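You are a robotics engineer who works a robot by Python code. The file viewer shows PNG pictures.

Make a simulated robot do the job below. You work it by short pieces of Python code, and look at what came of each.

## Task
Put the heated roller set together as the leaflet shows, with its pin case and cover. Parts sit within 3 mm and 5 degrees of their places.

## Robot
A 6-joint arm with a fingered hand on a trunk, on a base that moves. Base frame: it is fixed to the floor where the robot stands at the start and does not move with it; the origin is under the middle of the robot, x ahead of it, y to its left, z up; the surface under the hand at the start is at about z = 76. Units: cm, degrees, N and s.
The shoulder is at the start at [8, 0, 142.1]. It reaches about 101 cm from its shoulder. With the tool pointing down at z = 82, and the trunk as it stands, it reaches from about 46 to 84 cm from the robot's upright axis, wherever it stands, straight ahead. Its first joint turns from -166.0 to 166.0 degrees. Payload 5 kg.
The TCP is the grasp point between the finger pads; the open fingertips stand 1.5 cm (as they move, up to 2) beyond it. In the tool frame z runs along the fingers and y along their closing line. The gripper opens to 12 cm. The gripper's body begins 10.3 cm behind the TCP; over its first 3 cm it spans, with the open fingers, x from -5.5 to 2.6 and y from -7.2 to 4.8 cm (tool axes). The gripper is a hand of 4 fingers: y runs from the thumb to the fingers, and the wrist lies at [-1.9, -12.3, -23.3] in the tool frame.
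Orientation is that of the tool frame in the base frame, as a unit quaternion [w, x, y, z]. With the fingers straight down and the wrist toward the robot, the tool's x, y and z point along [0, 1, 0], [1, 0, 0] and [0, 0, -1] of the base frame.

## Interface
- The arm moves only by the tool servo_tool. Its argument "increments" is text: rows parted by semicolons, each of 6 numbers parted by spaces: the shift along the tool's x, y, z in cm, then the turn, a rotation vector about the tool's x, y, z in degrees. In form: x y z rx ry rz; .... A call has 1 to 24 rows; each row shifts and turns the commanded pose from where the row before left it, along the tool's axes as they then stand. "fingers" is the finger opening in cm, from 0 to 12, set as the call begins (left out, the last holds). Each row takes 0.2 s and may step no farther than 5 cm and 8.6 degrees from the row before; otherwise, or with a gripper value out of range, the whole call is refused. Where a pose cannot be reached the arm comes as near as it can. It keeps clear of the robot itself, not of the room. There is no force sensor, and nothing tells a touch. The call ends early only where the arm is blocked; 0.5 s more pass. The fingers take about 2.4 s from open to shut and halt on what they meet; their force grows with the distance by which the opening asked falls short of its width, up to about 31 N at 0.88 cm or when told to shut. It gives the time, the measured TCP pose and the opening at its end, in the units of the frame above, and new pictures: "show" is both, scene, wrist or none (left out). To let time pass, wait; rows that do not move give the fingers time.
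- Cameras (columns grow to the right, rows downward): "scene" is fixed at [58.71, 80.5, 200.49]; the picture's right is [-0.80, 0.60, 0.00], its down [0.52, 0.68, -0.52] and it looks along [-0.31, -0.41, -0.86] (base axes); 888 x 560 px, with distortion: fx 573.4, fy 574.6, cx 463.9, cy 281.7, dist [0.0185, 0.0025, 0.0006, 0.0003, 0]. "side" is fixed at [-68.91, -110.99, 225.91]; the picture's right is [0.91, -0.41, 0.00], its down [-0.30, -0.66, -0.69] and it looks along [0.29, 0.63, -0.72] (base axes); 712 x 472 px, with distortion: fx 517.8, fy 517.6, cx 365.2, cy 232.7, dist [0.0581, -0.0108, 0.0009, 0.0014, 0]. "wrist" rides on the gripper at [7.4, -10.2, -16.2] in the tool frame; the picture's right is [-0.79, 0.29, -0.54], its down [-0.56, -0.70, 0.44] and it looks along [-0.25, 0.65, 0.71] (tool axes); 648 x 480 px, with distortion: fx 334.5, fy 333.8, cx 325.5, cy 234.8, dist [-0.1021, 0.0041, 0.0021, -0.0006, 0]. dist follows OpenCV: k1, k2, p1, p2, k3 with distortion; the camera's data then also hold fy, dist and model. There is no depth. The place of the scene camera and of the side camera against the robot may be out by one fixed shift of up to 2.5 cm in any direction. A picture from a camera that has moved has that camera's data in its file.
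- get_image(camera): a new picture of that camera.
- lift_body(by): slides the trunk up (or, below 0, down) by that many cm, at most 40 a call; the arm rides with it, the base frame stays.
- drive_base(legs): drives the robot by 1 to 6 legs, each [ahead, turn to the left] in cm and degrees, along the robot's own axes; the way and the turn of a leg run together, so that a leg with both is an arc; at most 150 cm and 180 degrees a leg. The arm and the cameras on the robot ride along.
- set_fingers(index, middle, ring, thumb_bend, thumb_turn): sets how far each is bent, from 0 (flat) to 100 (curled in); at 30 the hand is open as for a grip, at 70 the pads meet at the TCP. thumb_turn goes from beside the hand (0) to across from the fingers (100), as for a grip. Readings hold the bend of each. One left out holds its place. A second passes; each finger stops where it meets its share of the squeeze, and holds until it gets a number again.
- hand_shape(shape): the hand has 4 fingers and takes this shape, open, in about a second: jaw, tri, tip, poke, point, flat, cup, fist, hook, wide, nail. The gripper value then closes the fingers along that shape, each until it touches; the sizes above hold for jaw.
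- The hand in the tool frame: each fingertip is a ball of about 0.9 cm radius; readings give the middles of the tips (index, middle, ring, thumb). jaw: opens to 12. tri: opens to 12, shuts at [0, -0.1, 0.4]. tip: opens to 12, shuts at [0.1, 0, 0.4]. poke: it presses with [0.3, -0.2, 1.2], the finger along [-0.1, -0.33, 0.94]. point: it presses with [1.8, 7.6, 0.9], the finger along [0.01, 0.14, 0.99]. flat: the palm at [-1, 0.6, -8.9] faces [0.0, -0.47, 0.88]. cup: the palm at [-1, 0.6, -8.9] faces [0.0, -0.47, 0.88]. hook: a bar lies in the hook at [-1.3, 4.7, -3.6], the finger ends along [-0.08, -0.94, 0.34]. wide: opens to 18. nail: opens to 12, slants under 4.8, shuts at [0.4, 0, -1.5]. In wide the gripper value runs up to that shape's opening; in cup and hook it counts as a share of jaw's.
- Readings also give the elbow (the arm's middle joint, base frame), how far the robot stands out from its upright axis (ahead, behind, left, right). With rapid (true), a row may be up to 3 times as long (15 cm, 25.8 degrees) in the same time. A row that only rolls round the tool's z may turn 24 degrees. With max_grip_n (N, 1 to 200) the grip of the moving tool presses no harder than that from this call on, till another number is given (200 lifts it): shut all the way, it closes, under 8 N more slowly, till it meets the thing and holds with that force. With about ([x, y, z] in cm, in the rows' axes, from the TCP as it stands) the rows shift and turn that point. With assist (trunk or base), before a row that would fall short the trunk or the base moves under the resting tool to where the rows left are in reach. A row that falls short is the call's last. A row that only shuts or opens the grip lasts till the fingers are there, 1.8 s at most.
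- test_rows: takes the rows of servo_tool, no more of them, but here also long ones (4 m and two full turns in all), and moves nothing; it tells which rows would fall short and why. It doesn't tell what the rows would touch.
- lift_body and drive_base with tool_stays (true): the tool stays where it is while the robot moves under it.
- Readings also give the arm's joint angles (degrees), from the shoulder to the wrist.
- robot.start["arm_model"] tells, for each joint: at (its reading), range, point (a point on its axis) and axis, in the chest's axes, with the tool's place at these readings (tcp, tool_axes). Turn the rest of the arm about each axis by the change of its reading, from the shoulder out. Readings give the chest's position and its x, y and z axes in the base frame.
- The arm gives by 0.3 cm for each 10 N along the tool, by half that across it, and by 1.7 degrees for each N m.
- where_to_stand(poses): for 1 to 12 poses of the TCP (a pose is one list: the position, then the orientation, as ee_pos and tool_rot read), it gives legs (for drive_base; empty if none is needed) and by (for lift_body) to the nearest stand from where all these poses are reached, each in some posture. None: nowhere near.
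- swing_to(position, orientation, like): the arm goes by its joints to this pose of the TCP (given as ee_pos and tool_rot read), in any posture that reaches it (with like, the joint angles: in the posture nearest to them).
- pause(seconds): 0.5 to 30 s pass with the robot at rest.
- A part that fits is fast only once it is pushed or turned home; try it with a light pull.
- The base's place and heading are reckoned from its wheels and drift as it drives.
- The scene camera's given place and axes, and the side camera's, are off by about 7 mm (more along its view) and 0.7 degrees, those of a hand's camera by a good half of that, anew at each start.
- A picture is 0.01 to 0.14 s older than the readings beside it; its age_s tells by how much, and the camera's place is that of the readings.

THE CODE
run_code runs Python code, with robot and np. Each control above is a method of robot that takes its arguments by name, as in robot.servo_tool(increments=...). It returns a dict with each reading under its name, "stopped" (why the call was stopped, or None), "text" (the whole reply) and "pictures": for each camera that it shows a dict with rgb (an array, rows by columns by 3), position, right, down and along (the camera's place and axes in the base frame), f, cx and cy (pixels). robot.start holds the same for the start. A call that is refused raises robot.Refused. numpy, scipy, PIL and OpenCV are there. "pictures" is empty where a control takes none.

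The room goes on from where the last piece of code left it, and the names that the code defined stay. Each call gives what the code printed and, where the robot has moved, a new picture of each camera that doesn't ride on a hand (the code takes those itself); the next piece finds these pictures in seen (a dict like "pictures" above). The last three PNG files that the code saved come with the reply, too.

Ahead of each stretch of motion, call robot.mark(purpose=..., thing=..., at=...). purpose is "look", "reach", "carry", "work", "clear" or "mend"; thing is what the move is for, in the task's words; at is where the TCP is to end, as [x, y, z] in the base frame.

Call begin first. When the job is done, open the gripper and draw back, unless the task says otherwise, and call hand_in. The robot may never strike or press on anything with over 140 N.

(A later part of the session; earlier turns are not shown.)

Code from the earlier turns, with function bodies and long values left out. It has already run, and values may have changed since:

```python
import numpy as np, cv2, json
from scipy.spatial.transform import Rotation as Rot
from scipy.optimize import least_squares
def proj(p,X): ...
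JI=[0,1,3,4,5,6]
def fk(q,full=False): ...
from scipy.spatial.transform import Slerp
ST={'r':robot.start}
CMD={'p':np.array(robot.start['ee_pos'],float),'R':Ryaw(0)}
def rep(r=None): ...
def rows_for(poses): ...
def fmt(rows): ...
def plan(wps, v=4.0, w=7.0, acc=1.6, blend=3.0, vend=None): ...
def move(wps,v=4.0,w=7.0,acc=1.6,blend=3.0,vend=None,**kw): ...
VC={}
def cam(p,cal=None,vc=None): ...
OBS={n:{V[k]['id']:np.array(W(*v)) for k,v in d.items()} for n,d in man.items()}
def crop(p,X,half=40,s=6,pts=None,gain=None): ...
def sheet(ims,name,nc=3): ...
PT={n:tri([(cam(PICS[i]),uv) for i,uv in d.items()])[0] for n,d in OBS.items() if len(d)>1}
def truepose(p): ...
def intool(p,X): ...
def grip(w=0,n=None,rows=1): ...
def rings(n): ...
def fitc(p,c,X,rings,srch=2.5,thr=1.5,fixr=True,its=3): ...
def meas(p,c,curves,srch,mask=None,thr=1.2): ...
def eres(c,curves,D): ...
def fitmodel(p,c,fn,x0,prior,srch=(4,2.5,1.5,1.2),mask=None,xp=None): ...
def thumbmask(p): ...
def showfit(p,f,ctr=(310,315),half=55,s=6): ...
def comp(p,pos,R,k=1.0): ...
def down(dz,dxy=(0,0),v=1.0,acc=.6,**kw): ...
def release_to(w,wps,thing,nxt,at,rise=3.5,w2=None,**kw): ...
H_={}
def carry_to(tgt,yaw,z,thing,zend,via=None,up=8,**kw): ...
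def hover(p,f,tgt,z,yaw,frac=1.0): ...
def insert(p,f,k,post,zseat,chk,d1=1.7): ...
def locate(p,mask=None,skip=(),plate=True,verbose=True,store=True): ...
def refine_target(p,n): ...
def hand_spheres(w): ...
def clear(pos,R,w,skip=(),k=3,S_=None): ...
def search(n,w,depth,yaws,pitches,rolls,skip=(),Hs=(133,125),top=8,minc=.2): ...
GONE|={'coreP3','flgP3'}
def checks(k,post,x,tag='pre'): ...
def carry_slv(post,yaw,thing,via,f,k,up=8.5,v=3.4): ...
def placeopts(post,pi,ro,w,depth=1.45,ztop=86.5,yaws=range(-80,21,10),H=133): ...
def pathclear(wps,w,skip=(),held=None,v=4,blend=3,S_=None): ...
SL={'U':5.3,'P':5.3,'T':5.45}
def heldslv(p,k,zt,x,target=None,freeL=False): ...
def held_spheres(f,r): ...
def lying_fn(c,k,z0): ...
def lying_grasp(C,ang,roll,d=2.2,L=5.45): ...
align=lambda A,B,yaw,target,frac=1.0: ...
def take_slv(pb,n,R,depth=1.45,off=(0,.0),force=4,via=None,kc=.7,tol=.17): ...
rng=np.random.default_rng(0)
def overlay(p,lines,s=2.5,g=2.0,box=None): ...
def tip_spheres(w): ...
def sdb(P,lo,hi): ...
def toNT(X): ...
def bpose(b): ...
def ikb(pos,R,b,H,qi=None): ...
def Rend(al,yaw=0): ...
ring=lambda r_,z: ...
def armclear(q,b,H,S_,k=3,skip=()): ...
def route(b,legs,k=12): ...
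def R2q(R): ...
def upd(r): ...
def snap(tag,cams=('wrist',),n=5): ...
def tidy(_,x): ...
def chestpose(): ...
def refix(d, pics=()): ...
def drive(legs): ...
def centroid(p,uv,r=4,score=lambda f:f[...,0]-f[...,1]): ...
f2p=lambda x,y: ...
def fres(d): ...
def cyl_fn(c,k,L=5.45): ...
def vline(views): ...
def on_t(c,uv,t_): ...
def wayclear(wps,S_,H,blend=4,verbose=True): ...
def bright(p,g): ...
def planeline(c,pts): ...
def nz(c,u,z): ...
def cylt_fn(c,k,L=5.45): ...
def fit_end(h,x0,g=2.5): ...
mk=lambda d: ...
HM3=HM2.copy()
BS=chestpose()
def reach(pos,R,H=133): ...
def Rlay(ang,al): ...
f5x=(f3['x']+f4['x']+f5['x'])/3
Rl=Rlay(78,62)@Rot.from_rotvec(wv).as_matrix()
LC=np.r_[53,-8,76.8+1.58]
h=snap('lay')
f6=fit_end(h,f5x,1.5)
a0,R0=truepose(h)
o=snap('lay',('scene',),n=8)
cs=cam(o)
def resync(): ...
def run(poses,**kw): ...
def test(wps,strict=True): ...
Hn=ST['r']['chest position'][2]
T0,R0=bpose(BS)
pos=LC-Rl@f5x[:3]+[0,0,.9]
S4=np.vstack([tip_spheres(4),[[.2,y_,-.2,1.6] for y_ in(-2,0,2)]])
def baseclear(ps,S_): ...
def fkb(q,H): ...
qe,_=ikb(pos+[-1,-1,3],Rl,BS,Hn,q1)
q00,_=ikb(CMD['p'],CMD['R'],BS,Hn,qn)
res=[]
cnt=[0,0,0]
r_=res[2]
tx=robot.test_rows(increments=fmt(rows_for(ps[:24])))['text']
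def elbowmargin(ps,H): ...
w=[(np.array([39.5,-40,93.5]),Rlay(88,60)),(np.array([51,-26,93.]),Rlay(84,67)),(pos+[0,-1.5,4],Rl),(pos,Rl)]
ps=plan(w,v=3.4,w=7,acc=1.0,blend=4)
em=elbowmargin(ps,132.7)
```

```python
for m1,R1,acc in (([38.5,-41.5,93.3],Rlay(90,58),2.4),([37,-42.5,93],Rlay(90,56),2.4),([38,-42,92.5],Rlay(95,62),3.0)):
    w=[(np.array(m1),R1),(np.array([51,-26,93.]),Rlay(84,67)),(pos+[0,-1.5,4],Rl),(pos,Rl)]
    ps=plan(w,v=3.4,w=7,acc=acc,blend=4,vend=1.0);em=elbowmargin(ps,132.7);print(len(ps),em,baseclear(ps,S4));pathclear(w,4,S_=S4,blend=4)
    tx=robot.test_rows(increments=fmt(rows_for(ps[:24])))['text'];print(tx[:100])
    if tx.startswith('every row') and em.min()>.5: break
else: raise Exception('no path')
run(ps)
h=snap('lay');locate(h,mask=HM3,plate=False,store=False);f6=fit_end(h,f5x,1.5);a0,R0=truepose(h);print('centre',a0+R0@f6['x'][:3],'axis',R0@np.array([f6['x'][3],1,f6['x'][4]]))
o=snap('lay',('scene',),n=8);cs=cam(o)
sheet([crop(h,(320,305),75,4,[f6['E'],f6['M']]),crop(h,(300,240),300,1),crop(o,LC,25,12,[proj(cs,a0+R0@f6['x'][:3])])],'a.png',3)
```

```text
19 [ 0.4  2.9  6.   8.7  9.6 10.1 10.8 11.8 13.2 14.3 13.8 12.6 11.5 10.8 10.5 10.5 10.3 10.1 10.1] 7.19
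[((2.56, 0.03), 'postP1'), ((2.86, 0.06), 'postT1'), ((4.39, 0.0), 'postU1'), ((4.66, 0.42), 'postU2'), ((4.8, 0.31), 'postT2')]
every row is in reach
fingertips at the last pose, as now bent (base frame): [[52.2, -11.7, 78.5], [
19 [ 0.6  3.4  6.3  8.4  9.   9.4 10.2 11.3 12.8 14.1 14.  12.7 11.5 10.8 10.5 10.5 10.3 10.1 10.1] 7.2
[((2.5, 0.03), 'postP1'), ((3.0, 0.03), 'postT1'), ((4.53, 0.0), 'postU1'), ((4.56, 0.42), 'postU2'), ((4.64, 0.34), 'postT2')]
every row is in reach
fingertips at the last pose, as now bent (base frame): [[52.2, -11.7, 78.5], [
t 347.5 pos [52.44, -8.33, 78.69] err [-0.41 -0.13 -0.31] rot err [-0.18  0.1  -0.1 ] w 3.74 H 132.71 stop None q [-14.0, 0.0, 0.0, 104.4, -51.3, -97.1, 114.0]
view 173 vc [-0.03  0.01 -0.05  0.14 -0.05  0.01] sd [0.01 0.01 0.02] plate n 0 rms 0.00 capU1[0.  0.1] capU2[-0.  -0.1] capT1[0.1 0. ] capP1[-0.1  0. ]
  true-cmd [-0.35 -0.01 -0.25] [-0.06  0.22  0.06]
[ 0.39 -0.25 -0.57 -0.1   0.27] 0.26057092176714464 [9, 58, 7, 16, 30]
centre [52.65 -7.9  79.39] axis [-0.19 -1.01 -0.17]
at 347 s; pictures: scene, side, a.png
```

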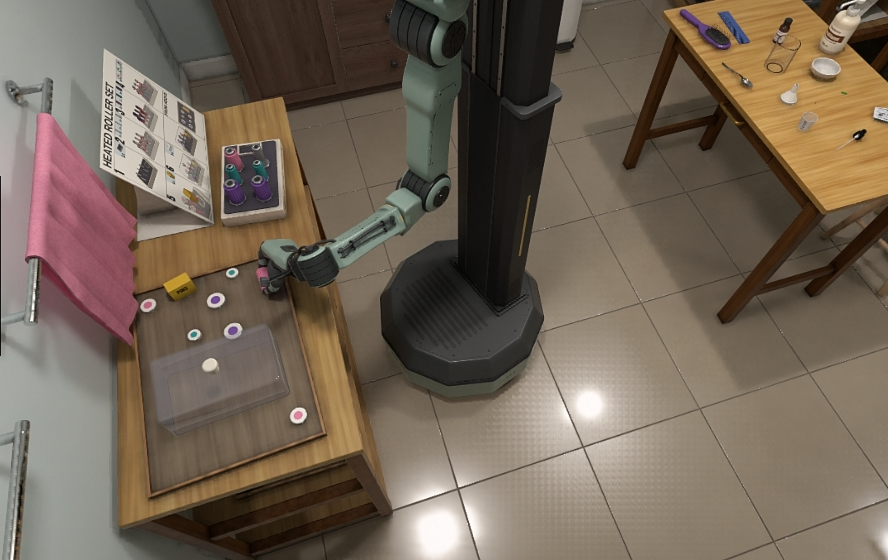

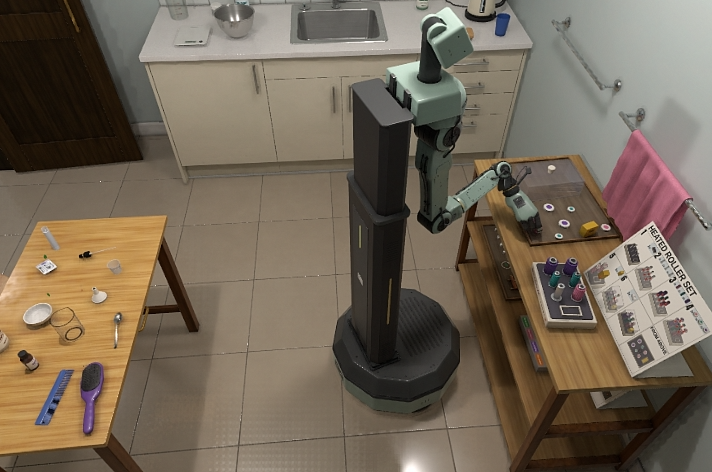

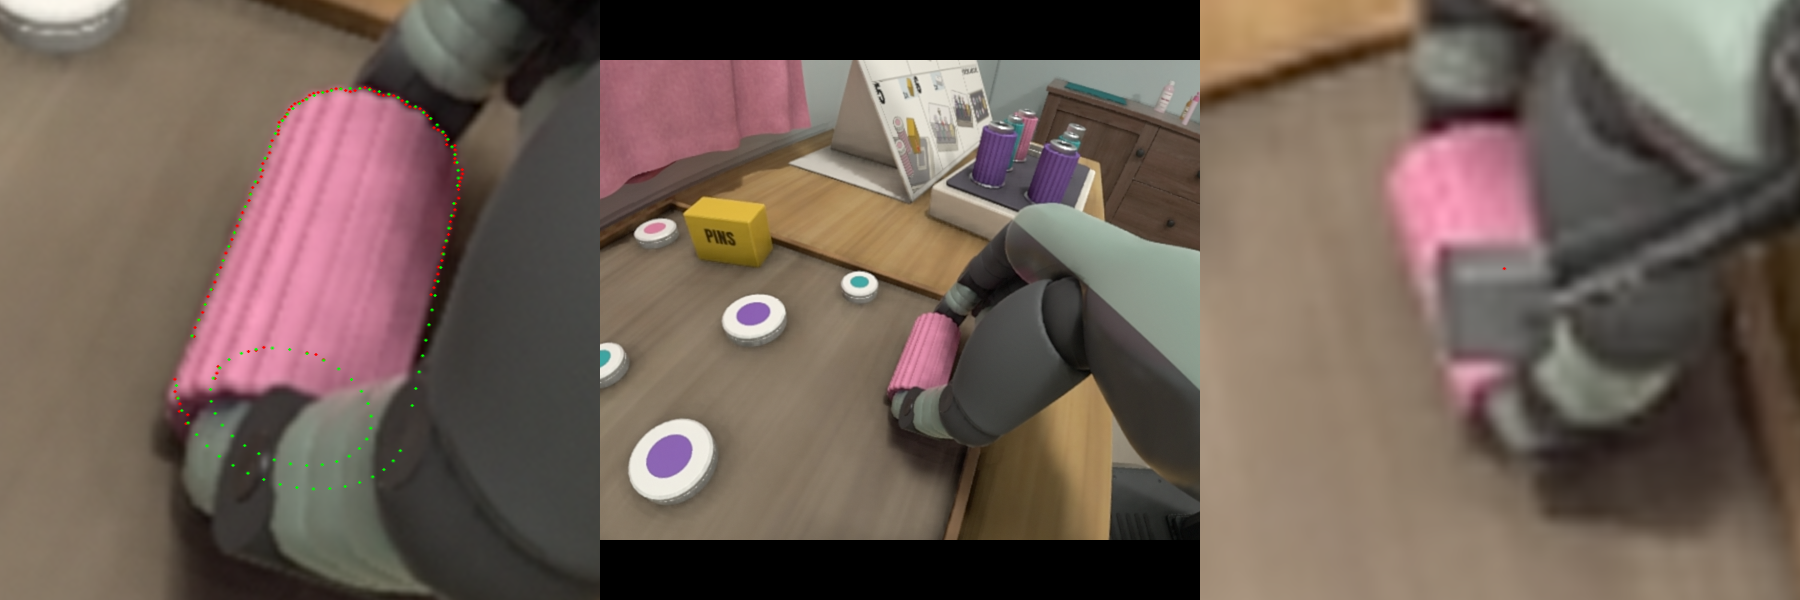

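```python
zc=(a0+R0@f5x[:3])[2];print(zc)
down(zc-1.59-76.82)
r=upd(robot.servo_tool(increments='0 0 0 0 0 0',fingers=7.2));rep()
h=snap('laid');locate(h,mask=HM3,plate=False,store=False);c=cam(h);C0=a0+R0@f5x[:3]
fl=fitmodel(h,c,lying_fn(c,'P',76.8),np.r_[C0[:2],np.radians(78),0],np.array([2,2,1,.001]),mask=thumbmask(h),srch=(5,3,1.5,1.2));print(fl['x'],np.degrees(fl['x'][2]),fl['rms'],fl['n'])
sheet([crop(h,(320,305),75,6,[fl['E'],fl['M']])],'a.png',1)
```

```text
79.02587240331748
t 348.3 pos [52.49, -8.2, 78.65] err [-0.36 -0.    0.27] rot err [ 0.22 -0.15  0.14] w 3.87 H 132.92 stop None q [-14.0, -0.2, 0.0, 104.4, -50.8, -96.7, 114.3]
t 351.6 pos [52.84, -8.05, 78.85] err [-0.01  0.15  0.47] rot err [ 1.05 -0.73 -0.09] w 7.39 H 132.91 stop None q [-13.7, 0.2, 0.0, 104.6, -50.2, -96.7, 114.7]
view 175 vc [-0.    0.14 -0.01  0.17 -0.   -0.  ] sd [0.01 0.01 0.02] plate n 0 rms 0.00 capU1[0.  0.1] capU2[-0.  -0.1] capT1[ 0.1 -0. ] capP1[-0.1  0. ]
  true-cmd [-0.01  0.24  0.4 ] [ 1.24 -0.77 -0.1 ]
[52.79 -8.28  1.34  0.  ] 76.9247446548696 0.27392921310898366 [52, 60, 31, 21, 30]
at 352 s; pictures: scene, side, a.png
```

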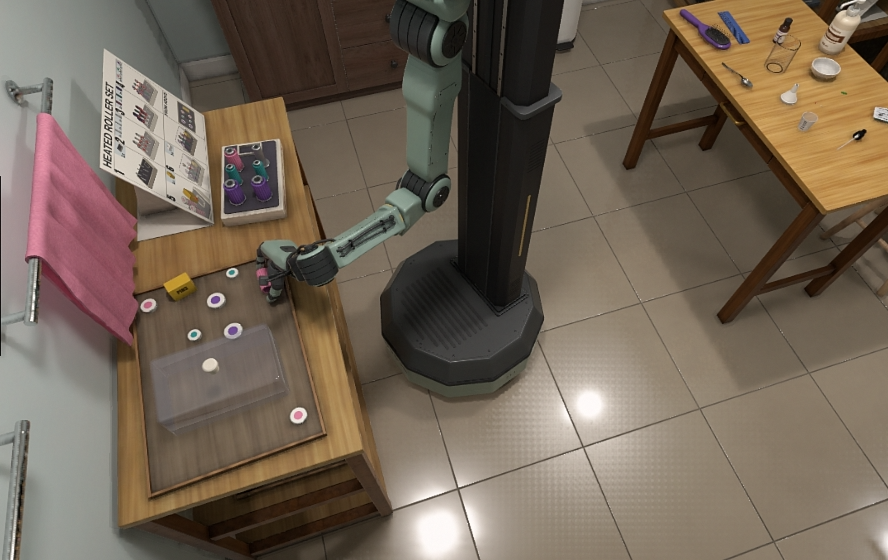

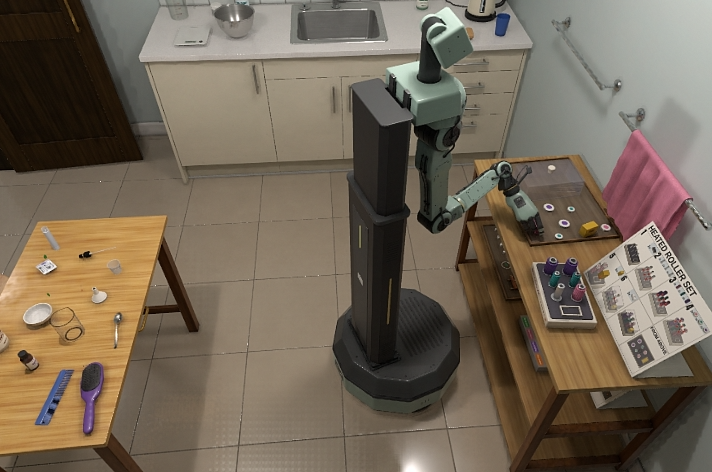

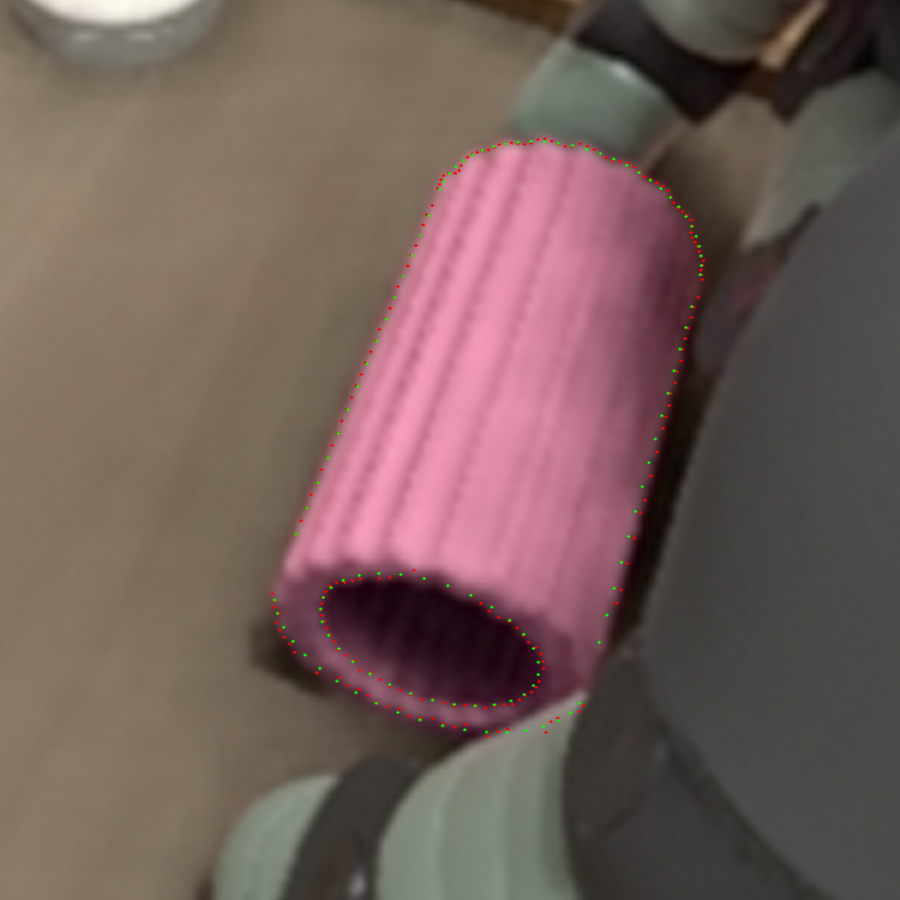

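```python
ZF=76.92
LY={'C':np.r_[fl['x'][:2],ZF+1.58],'ang':np.degrees(fl['x'][2])}
g,R=lying_grasp(LY['C'],LY['ang'],-39,d=2.1)
robot.mark(purpose='mend',thing='pink sleeve',at=tidy(0,g))
move([(CMD['p']+[0,0,5.5],CMD['R'])],v=2.2,acc=.9)
r=upd(robot.hand_shape(shape='tri'))
w=[(g+[0,0,4.6],R)];pathclear(w,10);test(w);print(elbowmargin(plan(w),132.8).min())
move(w,v=3,w=7.5,fingers=4.3)
pb=snap('above lying P');locate(pb,plate=False,store=False);c=cam(pb);o=snap('lying P',('scene',),n=8);cs=cam(o)
def jointfit(views,fnf,x0,prior,srch=(3,2,1.5,1.2)):
    x=np.array(x0,float)
    for s_ in srch:
        Ds=[meas(p_,c_,fnf(c_)(x),min(s_,2) if p_['cam']!='wrist' else s_,m_) for p_,c_,m_ in views]
        s=least_squares(lambda y:np.concatenate([eres(c_,fnf(c_)(y),D) for (p_,c_,m_),D in zip(views,Ds)]+[(y-x0)/prior*.3]),x,loss='cauchy',f_scale=.15*s_+.1);x=s.x
    return dict(x=x,rms=np.sqrt(np.median(s.fun**2)),n=[sum(int(d[0].sum()) for d in D) for D in Ds],E=[np.vstack([d[1] for d in D]) for D in Ds],M=[np.vstack([proj(c_,cv[0][::2]) for cv in fnf(c_)(x)]) for p_,c_,m_ in views])
vs=[(pb,c,thumbmask(pb)),(h,cam(h),thumbmask(h))]
fj=jointfit(vs,lambda c_:lying_fn(c_,'P',76.8),fl['x'],np.array([2,2,1,1.]));print(fj['x'],np.degrees(fj['x'][2]),fj['rms'],fj['n'])
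sheet([crop(v[0],proj(v[1],LY['C'])[0],55,6,[fj['E'][i],fj['M'][i]]) for i,v in enumerate(vs)],'a.png',2)
```

```text
t 353.1 pos [52.74, -8.32, 83.51] err [-0.11 -0.12 -0.37] rot err [-0.18  0.25  0.01] w 7.26 H 132.79 stop None q [-13.8, 1.5, 0.0, 111.1, -52.3, -102.0, 107.2]
[((5.32, 0.94), 'capU1'), ((6.2, 0.62), 'capT1'), ((6.91, 0.94), 'cover'), ((7.32, 0.94), 'capU2'), ((9.94, 0.69), 'box')]
10.8
t 357.7 pos [52.81, -7.52, 83.15] err [-0.14 -0.14 -0.3 ] rot err [-0.27  0.29 -0.13] w 4.31 H 132.8 stop None q [-13.4, 2.1, 0.0, 111.5, -45.8, -87.4, 2.9]
view 176 vc [ 0.04  0.18  0.11 -0.03 -0.05  0.07] sd [0.03 0.03 0.03] plate n 0 rms 0.00 capU1[0. 0.] capU2[-0.  -0.1] capT2[0.  0.1] capP1[-0.  -0.1]
  true-cmd [-0.14  0.   -0.25] [-0.38  0.24 -0.11]
[52.79 -8.19  1.35  0.12] 77.07212778149602 0.23588982310205406 [199, 193]
at 358 s; pictures: scene, side, a.png
```

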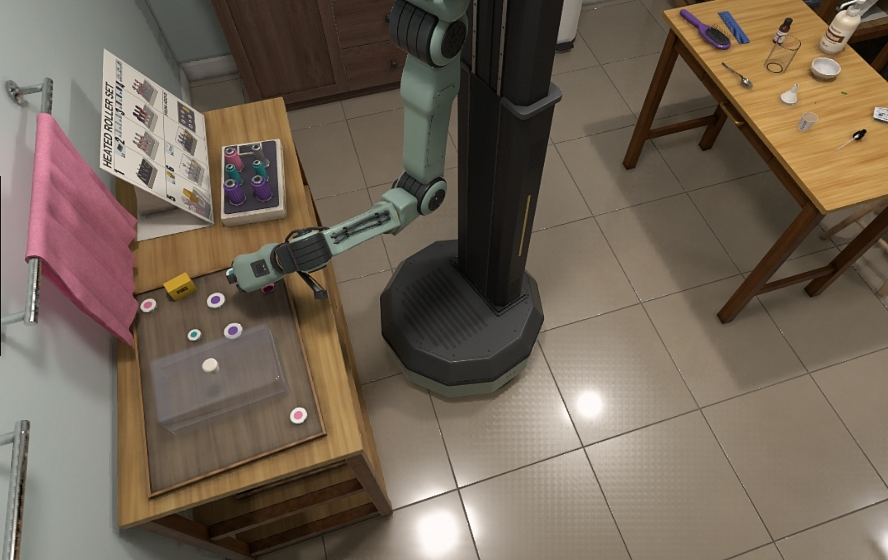

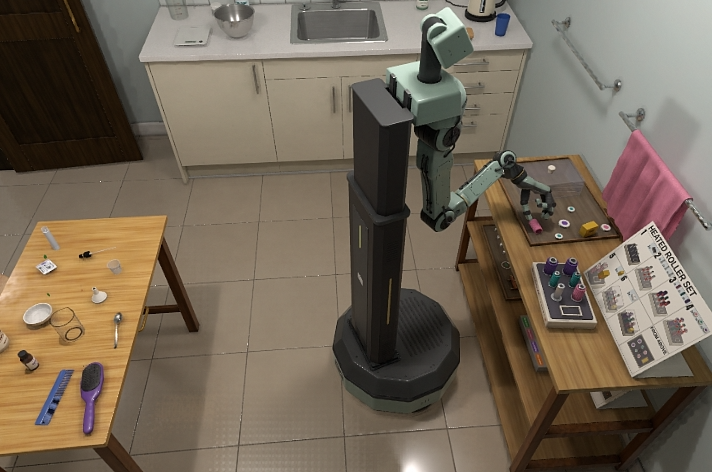

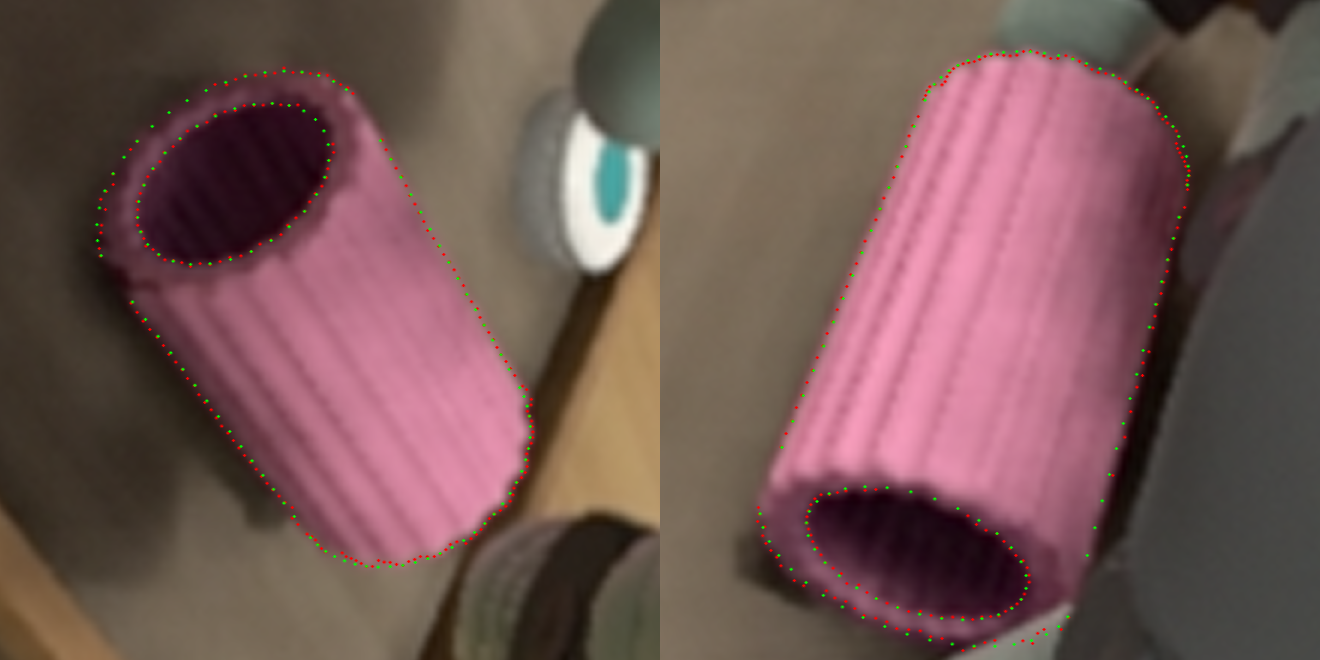

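```python
LY={'C':np.r_[fj['x'][:2],76.8+1.59+fj['x'][3]],'ang':np.degrees(fj['x'][2])}
g,R=lying_grasp(LY['C'],LY['ang'],-38,d=2.1)
pos,R2=comp(pb,g+[0,0,.07],R,.9)
move([(pos,R2)],v=1.3,acc=.6)
a=snap('at lying P');locate(a,plate=False,store=False)
ax=-np.array([np.cos(np.radians(LY['ang'])),np.sin(np.radians(LY['ang'])),0]);top=LY['C']-ax*2.72
t=intool(a,top);u=intool(a,top+ax)-t;d=(.45-t[2])/u[2];G=t+d*u;print(G,d,u)
H_['d']=d;H_['pre']=a;SL['P']=5.45
f0=heldslv(a,'P',0,np.r_[G[:2],u[:2]/u[2],0],freeL=True)
lat=(G[0]+f0['x'][0])/2*u[2];print('lateral',lat)
assert abs(lat)<.16 and abs(G[1])<.35
H_['d']=d+f0['x'][4];x0=np.r_[f0['x'][:4],0]
grip(2.4,4)
h=snap('held lying P');VC[h['id']]=VC[a['id']];f=heldslv(h,'P',0,x0,freeL=True)
sheet([showfit(a,f0),showfit(h,f)],'a.png',2)
```

```text
t 359.2 pos [52.96, -7.48, 78.95] err [-0.11 -0.17 -0.21] rot err [-0.53  0.23 -0.25] w 4.29 H 132.8 stop None q [-12.9, 0.6, 0.0, 106.4, -45.1, -82.1, 7.9]
view 178 vc [ 0.06  0.14  0.06 -0.06 -0.06  0.  ] sd [0.07 0.04 0.05] plate n 0 rms 0.00 capU2[-0. -0.] capT2[-0.  0.] capP1[ 0. -0.]
  true-cmd [-0.07 -0.02 -0.13] [-0.61  0.21 -0.22]
[ 0.28 -0.    0.45] 1.8883545489768827 [-0.79  0.    0.62]
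held [ 0.02 -0.17 -1.31 -0.02  0.43] rms 0.17 [54, 11, 0, 17, 19]
lateral 0.09138337200462421
t 360.7 pos [52.93, -7.47, 78.93] err [-0.14 -0.16 -0.23] rot err [-0.23  0.33 -0.11] w 2.77 H 132.8 stop None q [-12.7, 0.6, 0.0, 106.6, -44.8, -82.1, 7.8]
[[1.1, 2.39, 0.51], [-1.19, 2.15, 0.41], [-3.35, -0.72, -7.05], [-0.01, -2.25, 0.36]]
held [ 0.07 -0.2  -1.31 -0.06 -0.02] rms 0.18 [53, 12, 0, 12, 19]
at 361 s; pictures: scene, side, a.png
```

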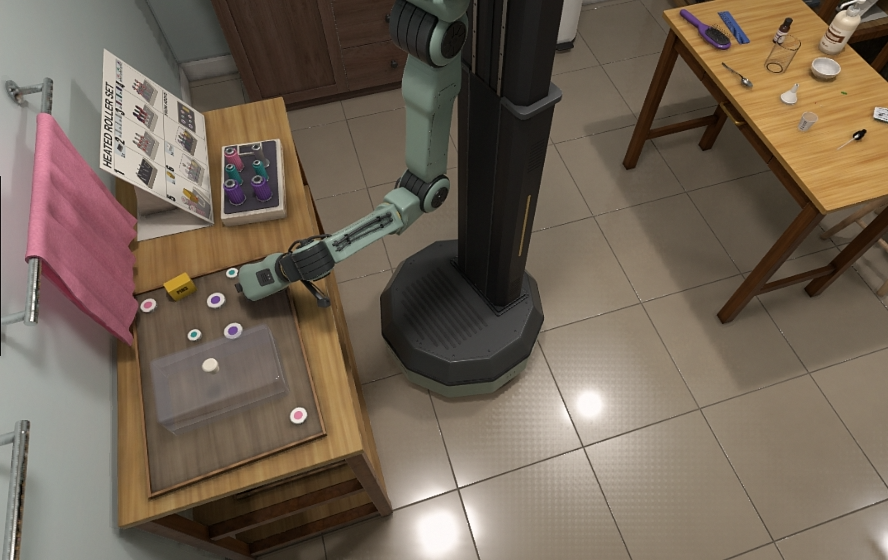

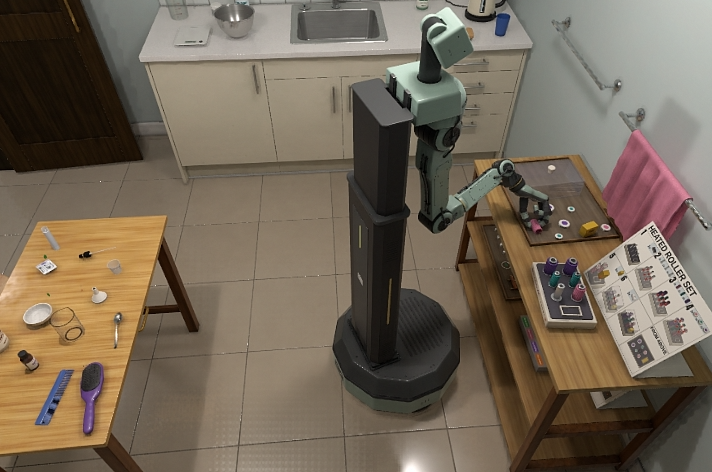

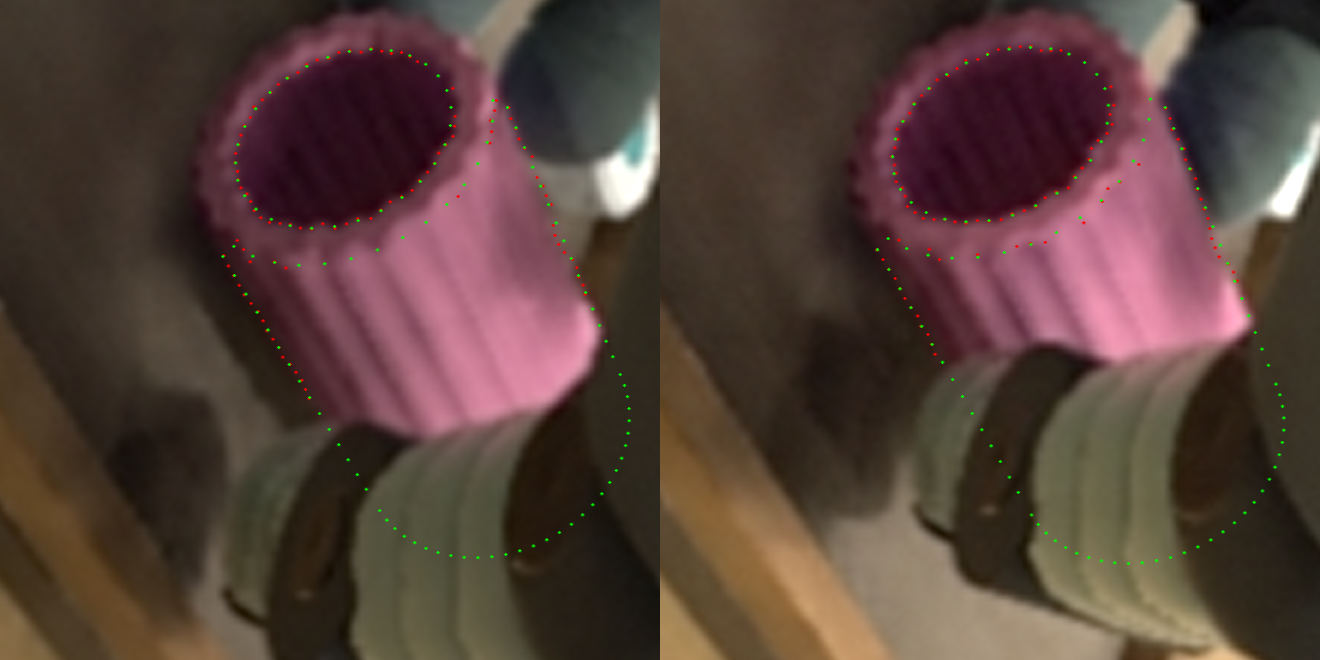

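```python
H_['d']=1.98;f=heldslv(h,'P',0,np.r_[.2,0,-1.3,-.05,0]);print(f['wA'],f['wB'],top)
spot=np.array([54.3,-6.8]);yawp=-22
pos,Rs=align(f['A'],f['B'],yawp,np.r_[spot,76.8+.55])
R0=CMD['R'];mid=lambda t:Slerp([0,1],Rot.from_matrix([R0,Rs]))(t).as_matrix()
w=[(CMD['p']+[0,0,2.2],mid(.08)),(np.r_[(CMD['p'][:2]+pos[:2])/2,82.2],mid(.55)),(pos+[0,0,.5],mid(.97)),(pos,Rs)]
ps=plan(w,v=1.2,w=4);S5=np.vstack([hand_spheres(2.8),held_spheres(f,1.6)])
print('lowest sleeve rim',[round(float((P_+R_@f['B'])[2]-1.6*np.sqrt(max(0,1-((R_@(f['B']-f['A']))[2]/5.6)**2))),1) for P_,R_ in ps]);pathclear(w,2.8,S_=S5);test(w)
move(w,v=1.8,w=7,acc=.9,blend=3)
h3=snap('upright P');locate(h3,plate=False,store=False);f3=heldslv(h3,'P',0,f['x'],spot);print(h3['tips'])
o=snap('upright P',('scene',),n=8);cs=cam(o)
sheet([showfit(h3,f3),crop(o,np.r_[spot,80],22,15,[proj(cs,[f3['wA'],f3['wB']])])],'a.png',2)
```

```text
held [ 0.26 -0.05 -1.31 -0.04  0.  ] rms 0.22 [51, 10, 0, 12, 20]
[53.37 -5.44 78.53] [ 51.97 -10.86  78.58] [53.4  -5.54 78.51]
lowest sleeve rim [77.9, 78.6, 78.7, 78.5, 78.4, 78.3, 78.2, 78.1, 78.1, 78.0, 78.0, 78.0, 77.9, 77.9, 77.8, 77.7, 77.7, 77.6, 77.6, 77.7, 77.7, 77.7, 77.3]
[((2.94, 0.93), 'capT1'), ((5.66, 0.93), 'capU1'), ((6.12, 0.0), 'cover'), ((6.8, 0.93), 'postU1'), ((6.87, 0.0), 'capU2')]
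t 364.2 pos [54.09, -7.36, 80.79] err [-0.05 -0.07 -0.25] rot err [-0.    0.28 -0.03] w 2.54 H 132.8 stop None q [35.5, -4.6, 0.0, 102.9, 54.9, -68.0, -2.7]
view 180 vc [ 0.08 -0.02 -0.13 -0.06  0.02 -0.01] sd [0.04 0.01 0.04] plate n 0 rms 0.00 capU2[ 0. -0.] capT2[-0.  0.] capP2[ 0. -0.]
  true-cmd [-0.03  0.09 -0.41] [-0.06  0.2  -0.15]
held [ 0.35 -0.12 -1.17 -0.04 -0.  ] rms 0.17 [60, 30, 0, 14, 20] top [-0.11  0.07 82.6 ] bottom [-0.02  0.36 77.01]
[[ 1.04  2.25  0.44]
 [-1.09  2.08  0.45]
 [-3.26 -0.7  -7.37]
 [-0.04 -2.35  0.38]]
at 364 s; pictures: scene, side, a.png
```

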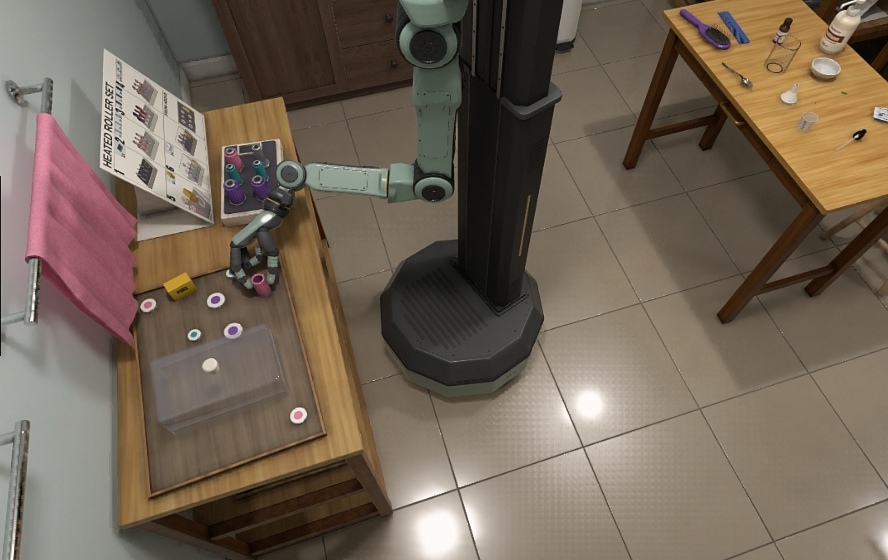

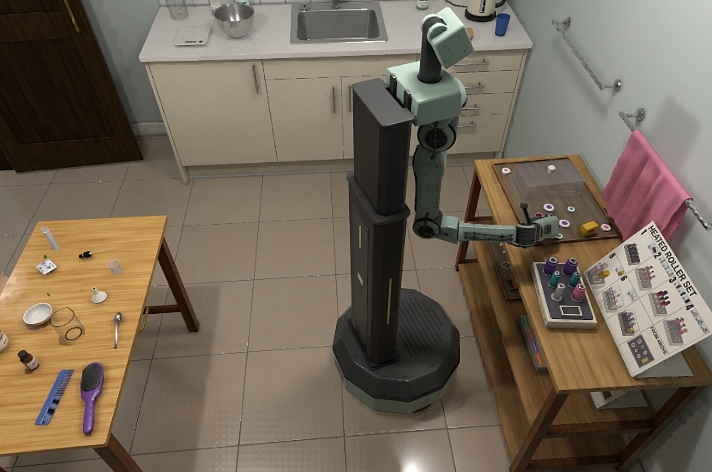

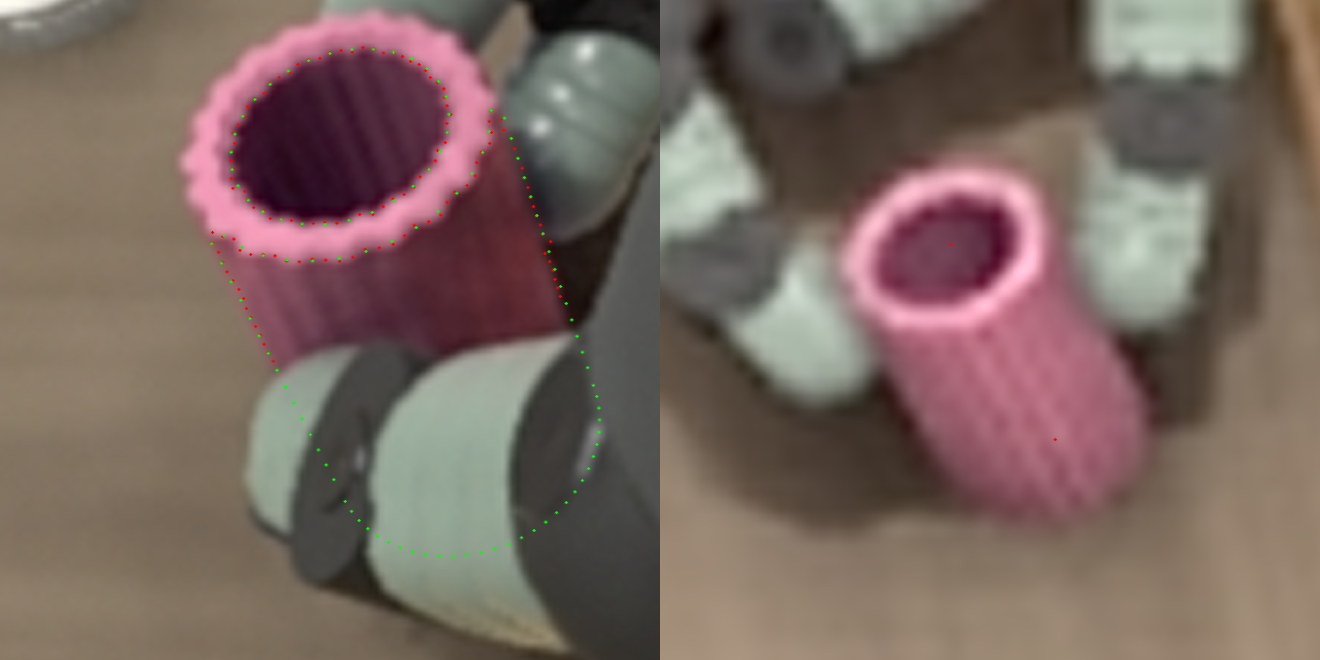

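```python
import inspect
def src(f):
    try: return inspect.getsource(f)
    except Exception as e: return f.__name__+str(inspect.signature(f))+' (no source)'
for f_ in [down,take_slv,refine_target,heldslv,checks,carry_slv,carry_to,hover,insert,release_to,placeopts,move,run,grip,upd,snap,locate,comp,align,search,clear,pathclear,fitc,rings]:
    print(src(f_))
print(f3['wA'],f3['wB'] if 'wB' in f3 else None, CMD)
```

```text
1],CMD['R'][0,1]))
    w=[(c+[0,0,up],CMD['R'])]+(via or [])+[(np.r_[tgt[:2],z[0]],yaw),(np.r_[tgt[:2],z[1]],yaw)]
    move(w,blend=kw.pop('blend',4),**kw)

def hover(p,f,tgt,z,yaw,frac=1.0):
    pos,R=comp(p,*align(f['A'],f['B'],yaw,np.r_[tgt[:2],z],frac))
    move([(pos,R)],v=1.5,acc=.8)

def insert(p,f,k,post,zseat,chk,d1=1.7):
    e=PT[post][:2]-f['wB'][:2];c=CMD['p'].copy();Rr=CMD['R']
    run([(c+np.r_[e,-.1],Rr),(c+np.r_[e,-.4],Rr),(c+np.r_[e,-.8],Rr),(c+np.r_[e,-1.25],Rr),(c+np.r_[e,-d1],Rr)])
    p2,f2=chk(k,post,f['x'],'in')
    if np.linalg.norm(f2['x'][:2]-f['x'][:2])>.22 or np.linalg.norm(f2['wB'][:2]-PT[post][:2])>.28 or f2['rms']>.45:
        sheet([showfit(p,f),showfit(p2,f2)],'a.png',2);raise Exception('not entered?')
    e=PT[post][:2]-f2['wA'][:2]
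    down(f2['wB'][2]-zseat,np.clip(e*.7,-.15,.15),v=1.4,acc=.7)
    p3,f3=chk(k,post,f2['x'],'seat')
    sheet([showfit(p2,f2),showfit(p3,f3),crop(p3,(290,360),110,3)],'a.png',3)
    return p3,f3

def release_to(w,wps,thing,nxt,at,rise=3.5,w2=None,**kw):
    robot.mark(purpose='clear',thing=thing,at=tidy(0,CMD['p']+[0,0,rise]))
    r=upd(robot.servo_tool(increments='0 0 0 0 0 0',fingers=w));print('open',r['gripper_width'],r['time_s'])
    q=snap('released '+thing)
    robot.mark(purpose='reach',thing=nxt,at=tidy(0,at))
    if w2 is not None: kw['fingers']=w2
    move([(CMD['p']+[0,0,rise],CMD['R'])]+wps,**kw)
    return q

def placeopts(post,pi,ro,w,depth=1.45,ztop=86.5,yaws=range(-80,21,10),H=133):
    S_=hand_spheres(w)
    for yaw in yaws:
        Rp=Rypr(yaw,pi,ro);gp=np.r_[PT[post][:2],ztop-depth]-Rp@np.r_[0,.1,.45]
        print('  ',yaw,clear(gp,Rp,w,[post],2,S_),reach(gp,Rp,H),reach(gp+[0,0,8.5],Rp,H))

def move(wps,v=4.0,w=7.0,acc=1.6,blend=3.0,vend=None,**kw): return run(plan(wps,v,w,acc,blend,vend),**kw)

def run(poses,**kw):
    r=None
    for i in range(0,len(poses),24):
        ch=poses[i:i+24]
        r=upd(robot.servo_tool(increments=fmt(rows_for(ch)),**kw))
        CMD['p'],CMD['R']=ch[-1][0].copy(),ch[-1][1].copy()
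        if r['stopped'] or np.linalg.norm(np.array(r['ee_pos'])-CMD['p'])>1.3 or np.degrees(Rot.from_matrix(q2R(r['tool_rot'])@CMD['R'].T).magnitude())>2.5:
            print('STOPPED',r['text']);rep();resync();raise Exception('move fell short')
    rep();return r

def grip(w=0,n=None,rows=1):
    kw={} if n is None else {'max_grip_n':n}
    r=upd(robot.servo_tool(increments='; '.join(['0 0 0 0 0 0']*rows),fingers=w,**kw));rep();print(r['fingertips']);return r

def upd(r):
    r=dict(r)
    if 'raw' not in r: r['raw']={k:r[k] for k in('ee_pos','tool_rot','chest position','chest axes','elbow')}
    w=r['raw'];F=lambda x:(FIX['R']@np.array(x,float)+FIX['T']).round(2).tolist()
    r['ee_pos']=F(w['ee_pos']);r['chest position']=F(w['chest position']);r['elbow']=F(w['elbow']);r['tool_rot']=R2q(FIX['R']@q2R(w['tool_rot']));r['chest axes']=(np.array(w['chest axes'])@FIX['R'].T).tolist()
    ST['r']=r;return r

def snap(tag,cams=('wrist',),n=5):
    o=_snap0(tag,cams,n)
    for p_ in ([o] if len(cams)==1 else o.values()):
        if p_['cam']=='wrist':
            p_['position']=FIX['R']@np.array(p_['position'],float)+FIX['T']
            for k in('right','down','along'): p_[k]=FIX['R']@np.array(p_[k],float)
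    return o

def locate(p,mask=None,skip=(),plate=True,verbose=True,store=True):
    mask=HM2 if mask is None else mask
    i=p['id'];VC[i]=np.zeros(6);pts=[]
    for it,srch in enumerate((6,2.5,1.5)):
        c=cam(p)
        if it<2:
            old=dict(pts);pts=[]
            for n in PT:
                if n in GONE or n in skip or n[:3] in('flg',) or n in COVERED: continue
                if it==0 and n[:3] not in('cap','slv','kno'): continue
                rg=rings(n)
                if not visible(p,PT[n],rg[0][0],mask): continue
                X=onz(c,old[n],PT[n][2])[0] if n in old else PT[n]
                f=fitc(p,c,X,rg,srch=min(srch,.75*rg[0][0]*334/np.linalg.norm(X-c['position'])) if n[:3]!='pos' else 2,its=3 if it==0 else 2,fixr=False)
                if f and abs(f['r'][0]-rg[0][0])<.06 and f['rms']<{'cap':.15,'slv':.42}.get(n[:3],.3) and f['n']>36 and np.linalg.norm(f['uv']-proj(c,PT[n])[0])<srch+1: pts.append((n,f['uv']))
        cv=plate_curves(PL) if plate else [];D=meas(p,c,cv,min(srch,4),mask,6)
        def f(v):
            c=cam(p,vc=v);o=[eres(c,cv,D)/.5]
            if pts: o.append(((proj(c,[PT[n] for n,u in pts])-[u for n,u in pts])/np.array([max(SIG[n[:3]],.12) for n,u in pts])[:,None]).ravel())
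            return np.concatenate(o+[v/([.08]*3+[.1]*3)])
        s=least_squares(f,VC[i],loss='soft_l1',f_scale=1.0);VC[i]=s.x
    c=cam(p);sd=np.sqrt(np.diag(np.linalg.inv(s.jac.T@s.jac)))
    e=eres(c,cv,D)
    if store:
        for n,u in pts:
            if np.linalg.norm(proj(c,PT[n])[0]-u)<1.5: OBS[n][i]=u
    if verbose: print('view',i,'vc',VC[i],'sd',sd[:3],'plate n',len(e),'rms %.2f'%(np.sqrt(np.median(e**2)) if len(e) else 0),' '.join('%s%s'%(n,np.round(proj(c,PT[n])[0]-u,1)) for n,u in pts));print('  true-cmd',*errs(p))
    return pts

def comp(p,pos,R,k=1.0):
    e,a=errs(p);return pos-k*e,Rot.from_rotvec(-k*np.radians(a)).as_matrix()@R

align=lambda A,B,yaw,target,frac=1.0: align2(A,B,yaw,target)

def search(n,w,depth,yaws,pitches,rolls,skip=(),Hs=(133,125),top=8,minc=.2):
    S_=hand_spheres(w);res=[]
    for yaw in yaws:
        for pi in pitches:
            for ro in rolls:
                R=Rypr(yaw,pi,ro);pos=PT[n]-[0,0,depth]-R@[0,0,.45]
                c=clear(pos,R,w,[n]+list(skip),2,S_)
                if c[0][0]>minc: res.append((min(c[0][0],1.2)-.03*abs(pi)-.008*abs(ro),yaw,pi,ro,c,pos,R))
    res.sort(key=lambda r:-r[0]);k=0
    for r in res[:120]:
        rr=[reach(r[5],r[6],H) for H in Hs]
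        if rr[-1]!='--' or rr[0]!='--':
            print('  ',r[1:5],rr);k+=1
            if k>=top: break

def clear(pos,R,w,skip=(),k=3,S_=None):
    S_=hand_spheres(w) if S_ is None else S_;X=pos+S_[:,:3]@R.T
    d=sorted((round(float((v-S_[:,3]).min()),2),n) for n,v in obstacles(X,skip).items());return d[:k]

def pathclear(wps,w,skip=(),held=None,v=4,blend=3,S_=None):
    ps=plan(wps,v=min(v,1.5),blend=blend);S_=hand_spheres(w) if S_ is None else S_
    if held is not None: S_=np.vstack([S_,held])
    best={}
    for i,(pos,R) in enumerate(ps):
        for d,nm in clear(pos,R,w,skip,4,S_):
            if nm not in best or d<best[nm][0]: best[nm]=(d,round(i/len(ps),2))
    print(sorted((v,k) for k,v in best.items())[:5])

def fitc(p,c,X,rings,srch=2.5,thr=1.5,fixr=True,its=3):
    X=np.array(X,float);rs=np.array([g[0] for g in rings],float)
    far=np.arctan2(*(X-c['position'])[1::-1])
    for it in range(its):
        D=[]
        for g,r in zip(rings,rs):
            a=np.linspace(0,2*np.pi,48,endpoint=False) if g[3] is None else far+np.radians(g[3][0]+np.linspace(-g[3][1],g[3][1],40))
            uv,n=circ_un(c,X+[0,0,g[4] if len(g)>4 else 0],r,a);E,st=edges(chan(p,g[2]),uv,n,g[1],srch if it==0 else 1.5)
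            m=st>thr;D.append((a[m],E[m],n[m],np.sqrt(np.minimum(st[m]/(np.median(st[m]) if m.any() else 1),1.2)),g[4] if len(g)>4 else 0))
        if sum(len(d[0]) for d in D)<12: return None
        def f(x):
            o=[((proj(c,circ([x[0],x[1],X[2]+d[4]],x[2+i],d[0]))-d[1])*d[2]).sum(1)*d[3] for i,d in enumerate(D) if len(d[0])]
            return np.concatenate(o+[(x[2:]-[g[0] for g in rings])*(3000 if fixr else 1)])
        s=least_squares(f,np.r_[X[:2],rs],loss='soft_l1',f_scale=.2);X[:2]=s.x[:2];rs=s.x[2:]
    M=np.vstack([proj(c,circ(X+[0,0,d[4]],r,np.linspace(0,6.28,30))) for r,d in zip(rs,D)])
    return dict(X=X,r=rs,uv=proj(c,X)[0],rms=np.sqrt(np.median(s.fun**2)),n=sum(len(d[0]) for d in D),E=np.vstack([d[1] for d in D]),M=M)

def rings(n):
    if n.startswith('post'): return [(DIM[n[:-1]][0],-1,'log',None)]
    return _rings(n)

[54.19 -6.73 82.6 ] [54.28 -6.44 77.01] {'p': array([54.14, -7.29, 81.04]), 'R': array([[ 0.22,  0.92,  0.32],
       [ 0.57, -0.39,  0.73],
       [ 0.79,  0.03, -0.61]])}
at 364 s; pictures: none, as the robot has not moved
```

```python
robot.mark(purpose='mend',thing='pink sleeve',at=tidy(0,CMD['p']-[0,0,.2]))
down(f3['wA'][2]-82.43)
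r=upd(robot.servo_tool(increments='0 0 0 0 0 0',fingers=4.1));rep()
pb=snap('pink stood');locate(pb,plate=False)
PT['slvP1']=np.r_[f3['wA'][:2]*.5+f3['wB'][:2]*.5,82.4];GONE.discard('slvP1');OBS['slvP1']={}
fr=refine_target(pb,'slvP1');print(PT['slvP1'])
from PIL import Image
Image.fromarray(pb['rgb']).resize((1296,960)).save('a.png')
print(SL);placeopts('postP1',0,0,3.7)
```

```text
t 364.9 pos [54.01, -7.34, 80.55] err [-0.13 -0.05 -0.32] rot err [-0.21  0.14 -0.03] w 2.51 H 132.8 stop None q [35.5, -4.6, 0.0, 102.7, 54.9, -67.8, -2.9]
t 366.4 pos [53.99, -7.27, 80.48] err [-0.15  0.02 -0.39] rot err [-0.21  0.14 -0.03] w 3.87 H 132.8 stop None q [35.5, -4.6, 0.0, 102.6, 54.9, -67.8, -2.9]
view 182 vc [ 0.    0.04 -0.11 -0.04  0.02 -0.06] sd [0.04 0.02 0.04] plate n 0 rms 0.00 capU2[-0.  0.] capT2[ 0. -0.] capP2[ 0. -0.]
  true-cmd [-0.04  0.1  -0.43] [-0.18  0.33 -0.14]
target shift [0.17 0.16 0.  ] rms 0.20 48
[54.4  -6.42 82.4 ]
{'U': 5.35, 'P': 5.45, 'T': 5.45}
   -80 [(1.22, 'postT1'), (1.8, 'postP2')] el118 w-91 el125 w-105
   -70 [(1.16, 'postP2'), (1.83, 'postT1')] el119 w-88 el126 w-103
   -60 [(0.64, 'postP2'), (2.45, 'postT1')] el119 w-87 el126 w-102
   -50 [(0.28, 'postP2'), (3.02, 'postT1')] el118 w-87 el126 w-102
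   -40 [(0.18, 'postP2'), (3.51, 'postT1')] el117 w-88 el124 w-103
   -30 [(0.36, 'postP2'), (3.32, 'postT2')] el115 w-91 el122 w-104
   -20 [(0.33, 'postP2'), (2.83, 'postT1')] el112 w-94 el119 w-107
   -10 [(0.18, 'postP2'), (2.33, 'postT1')] el108 w-98 el115 w-109
   0 [(0.31, 'postP2'), (1.83, 'postT1')] el105 w-102 el112 w-113
   10 [(0.68, 'postP2'), (1.24, 'postT1')] el100 w-106 --
   20 [(0.58, 'postT1'), (1.22, 'postP2')] el96 w-110 --
at 366 s; pictures: scene, side, a.png
```

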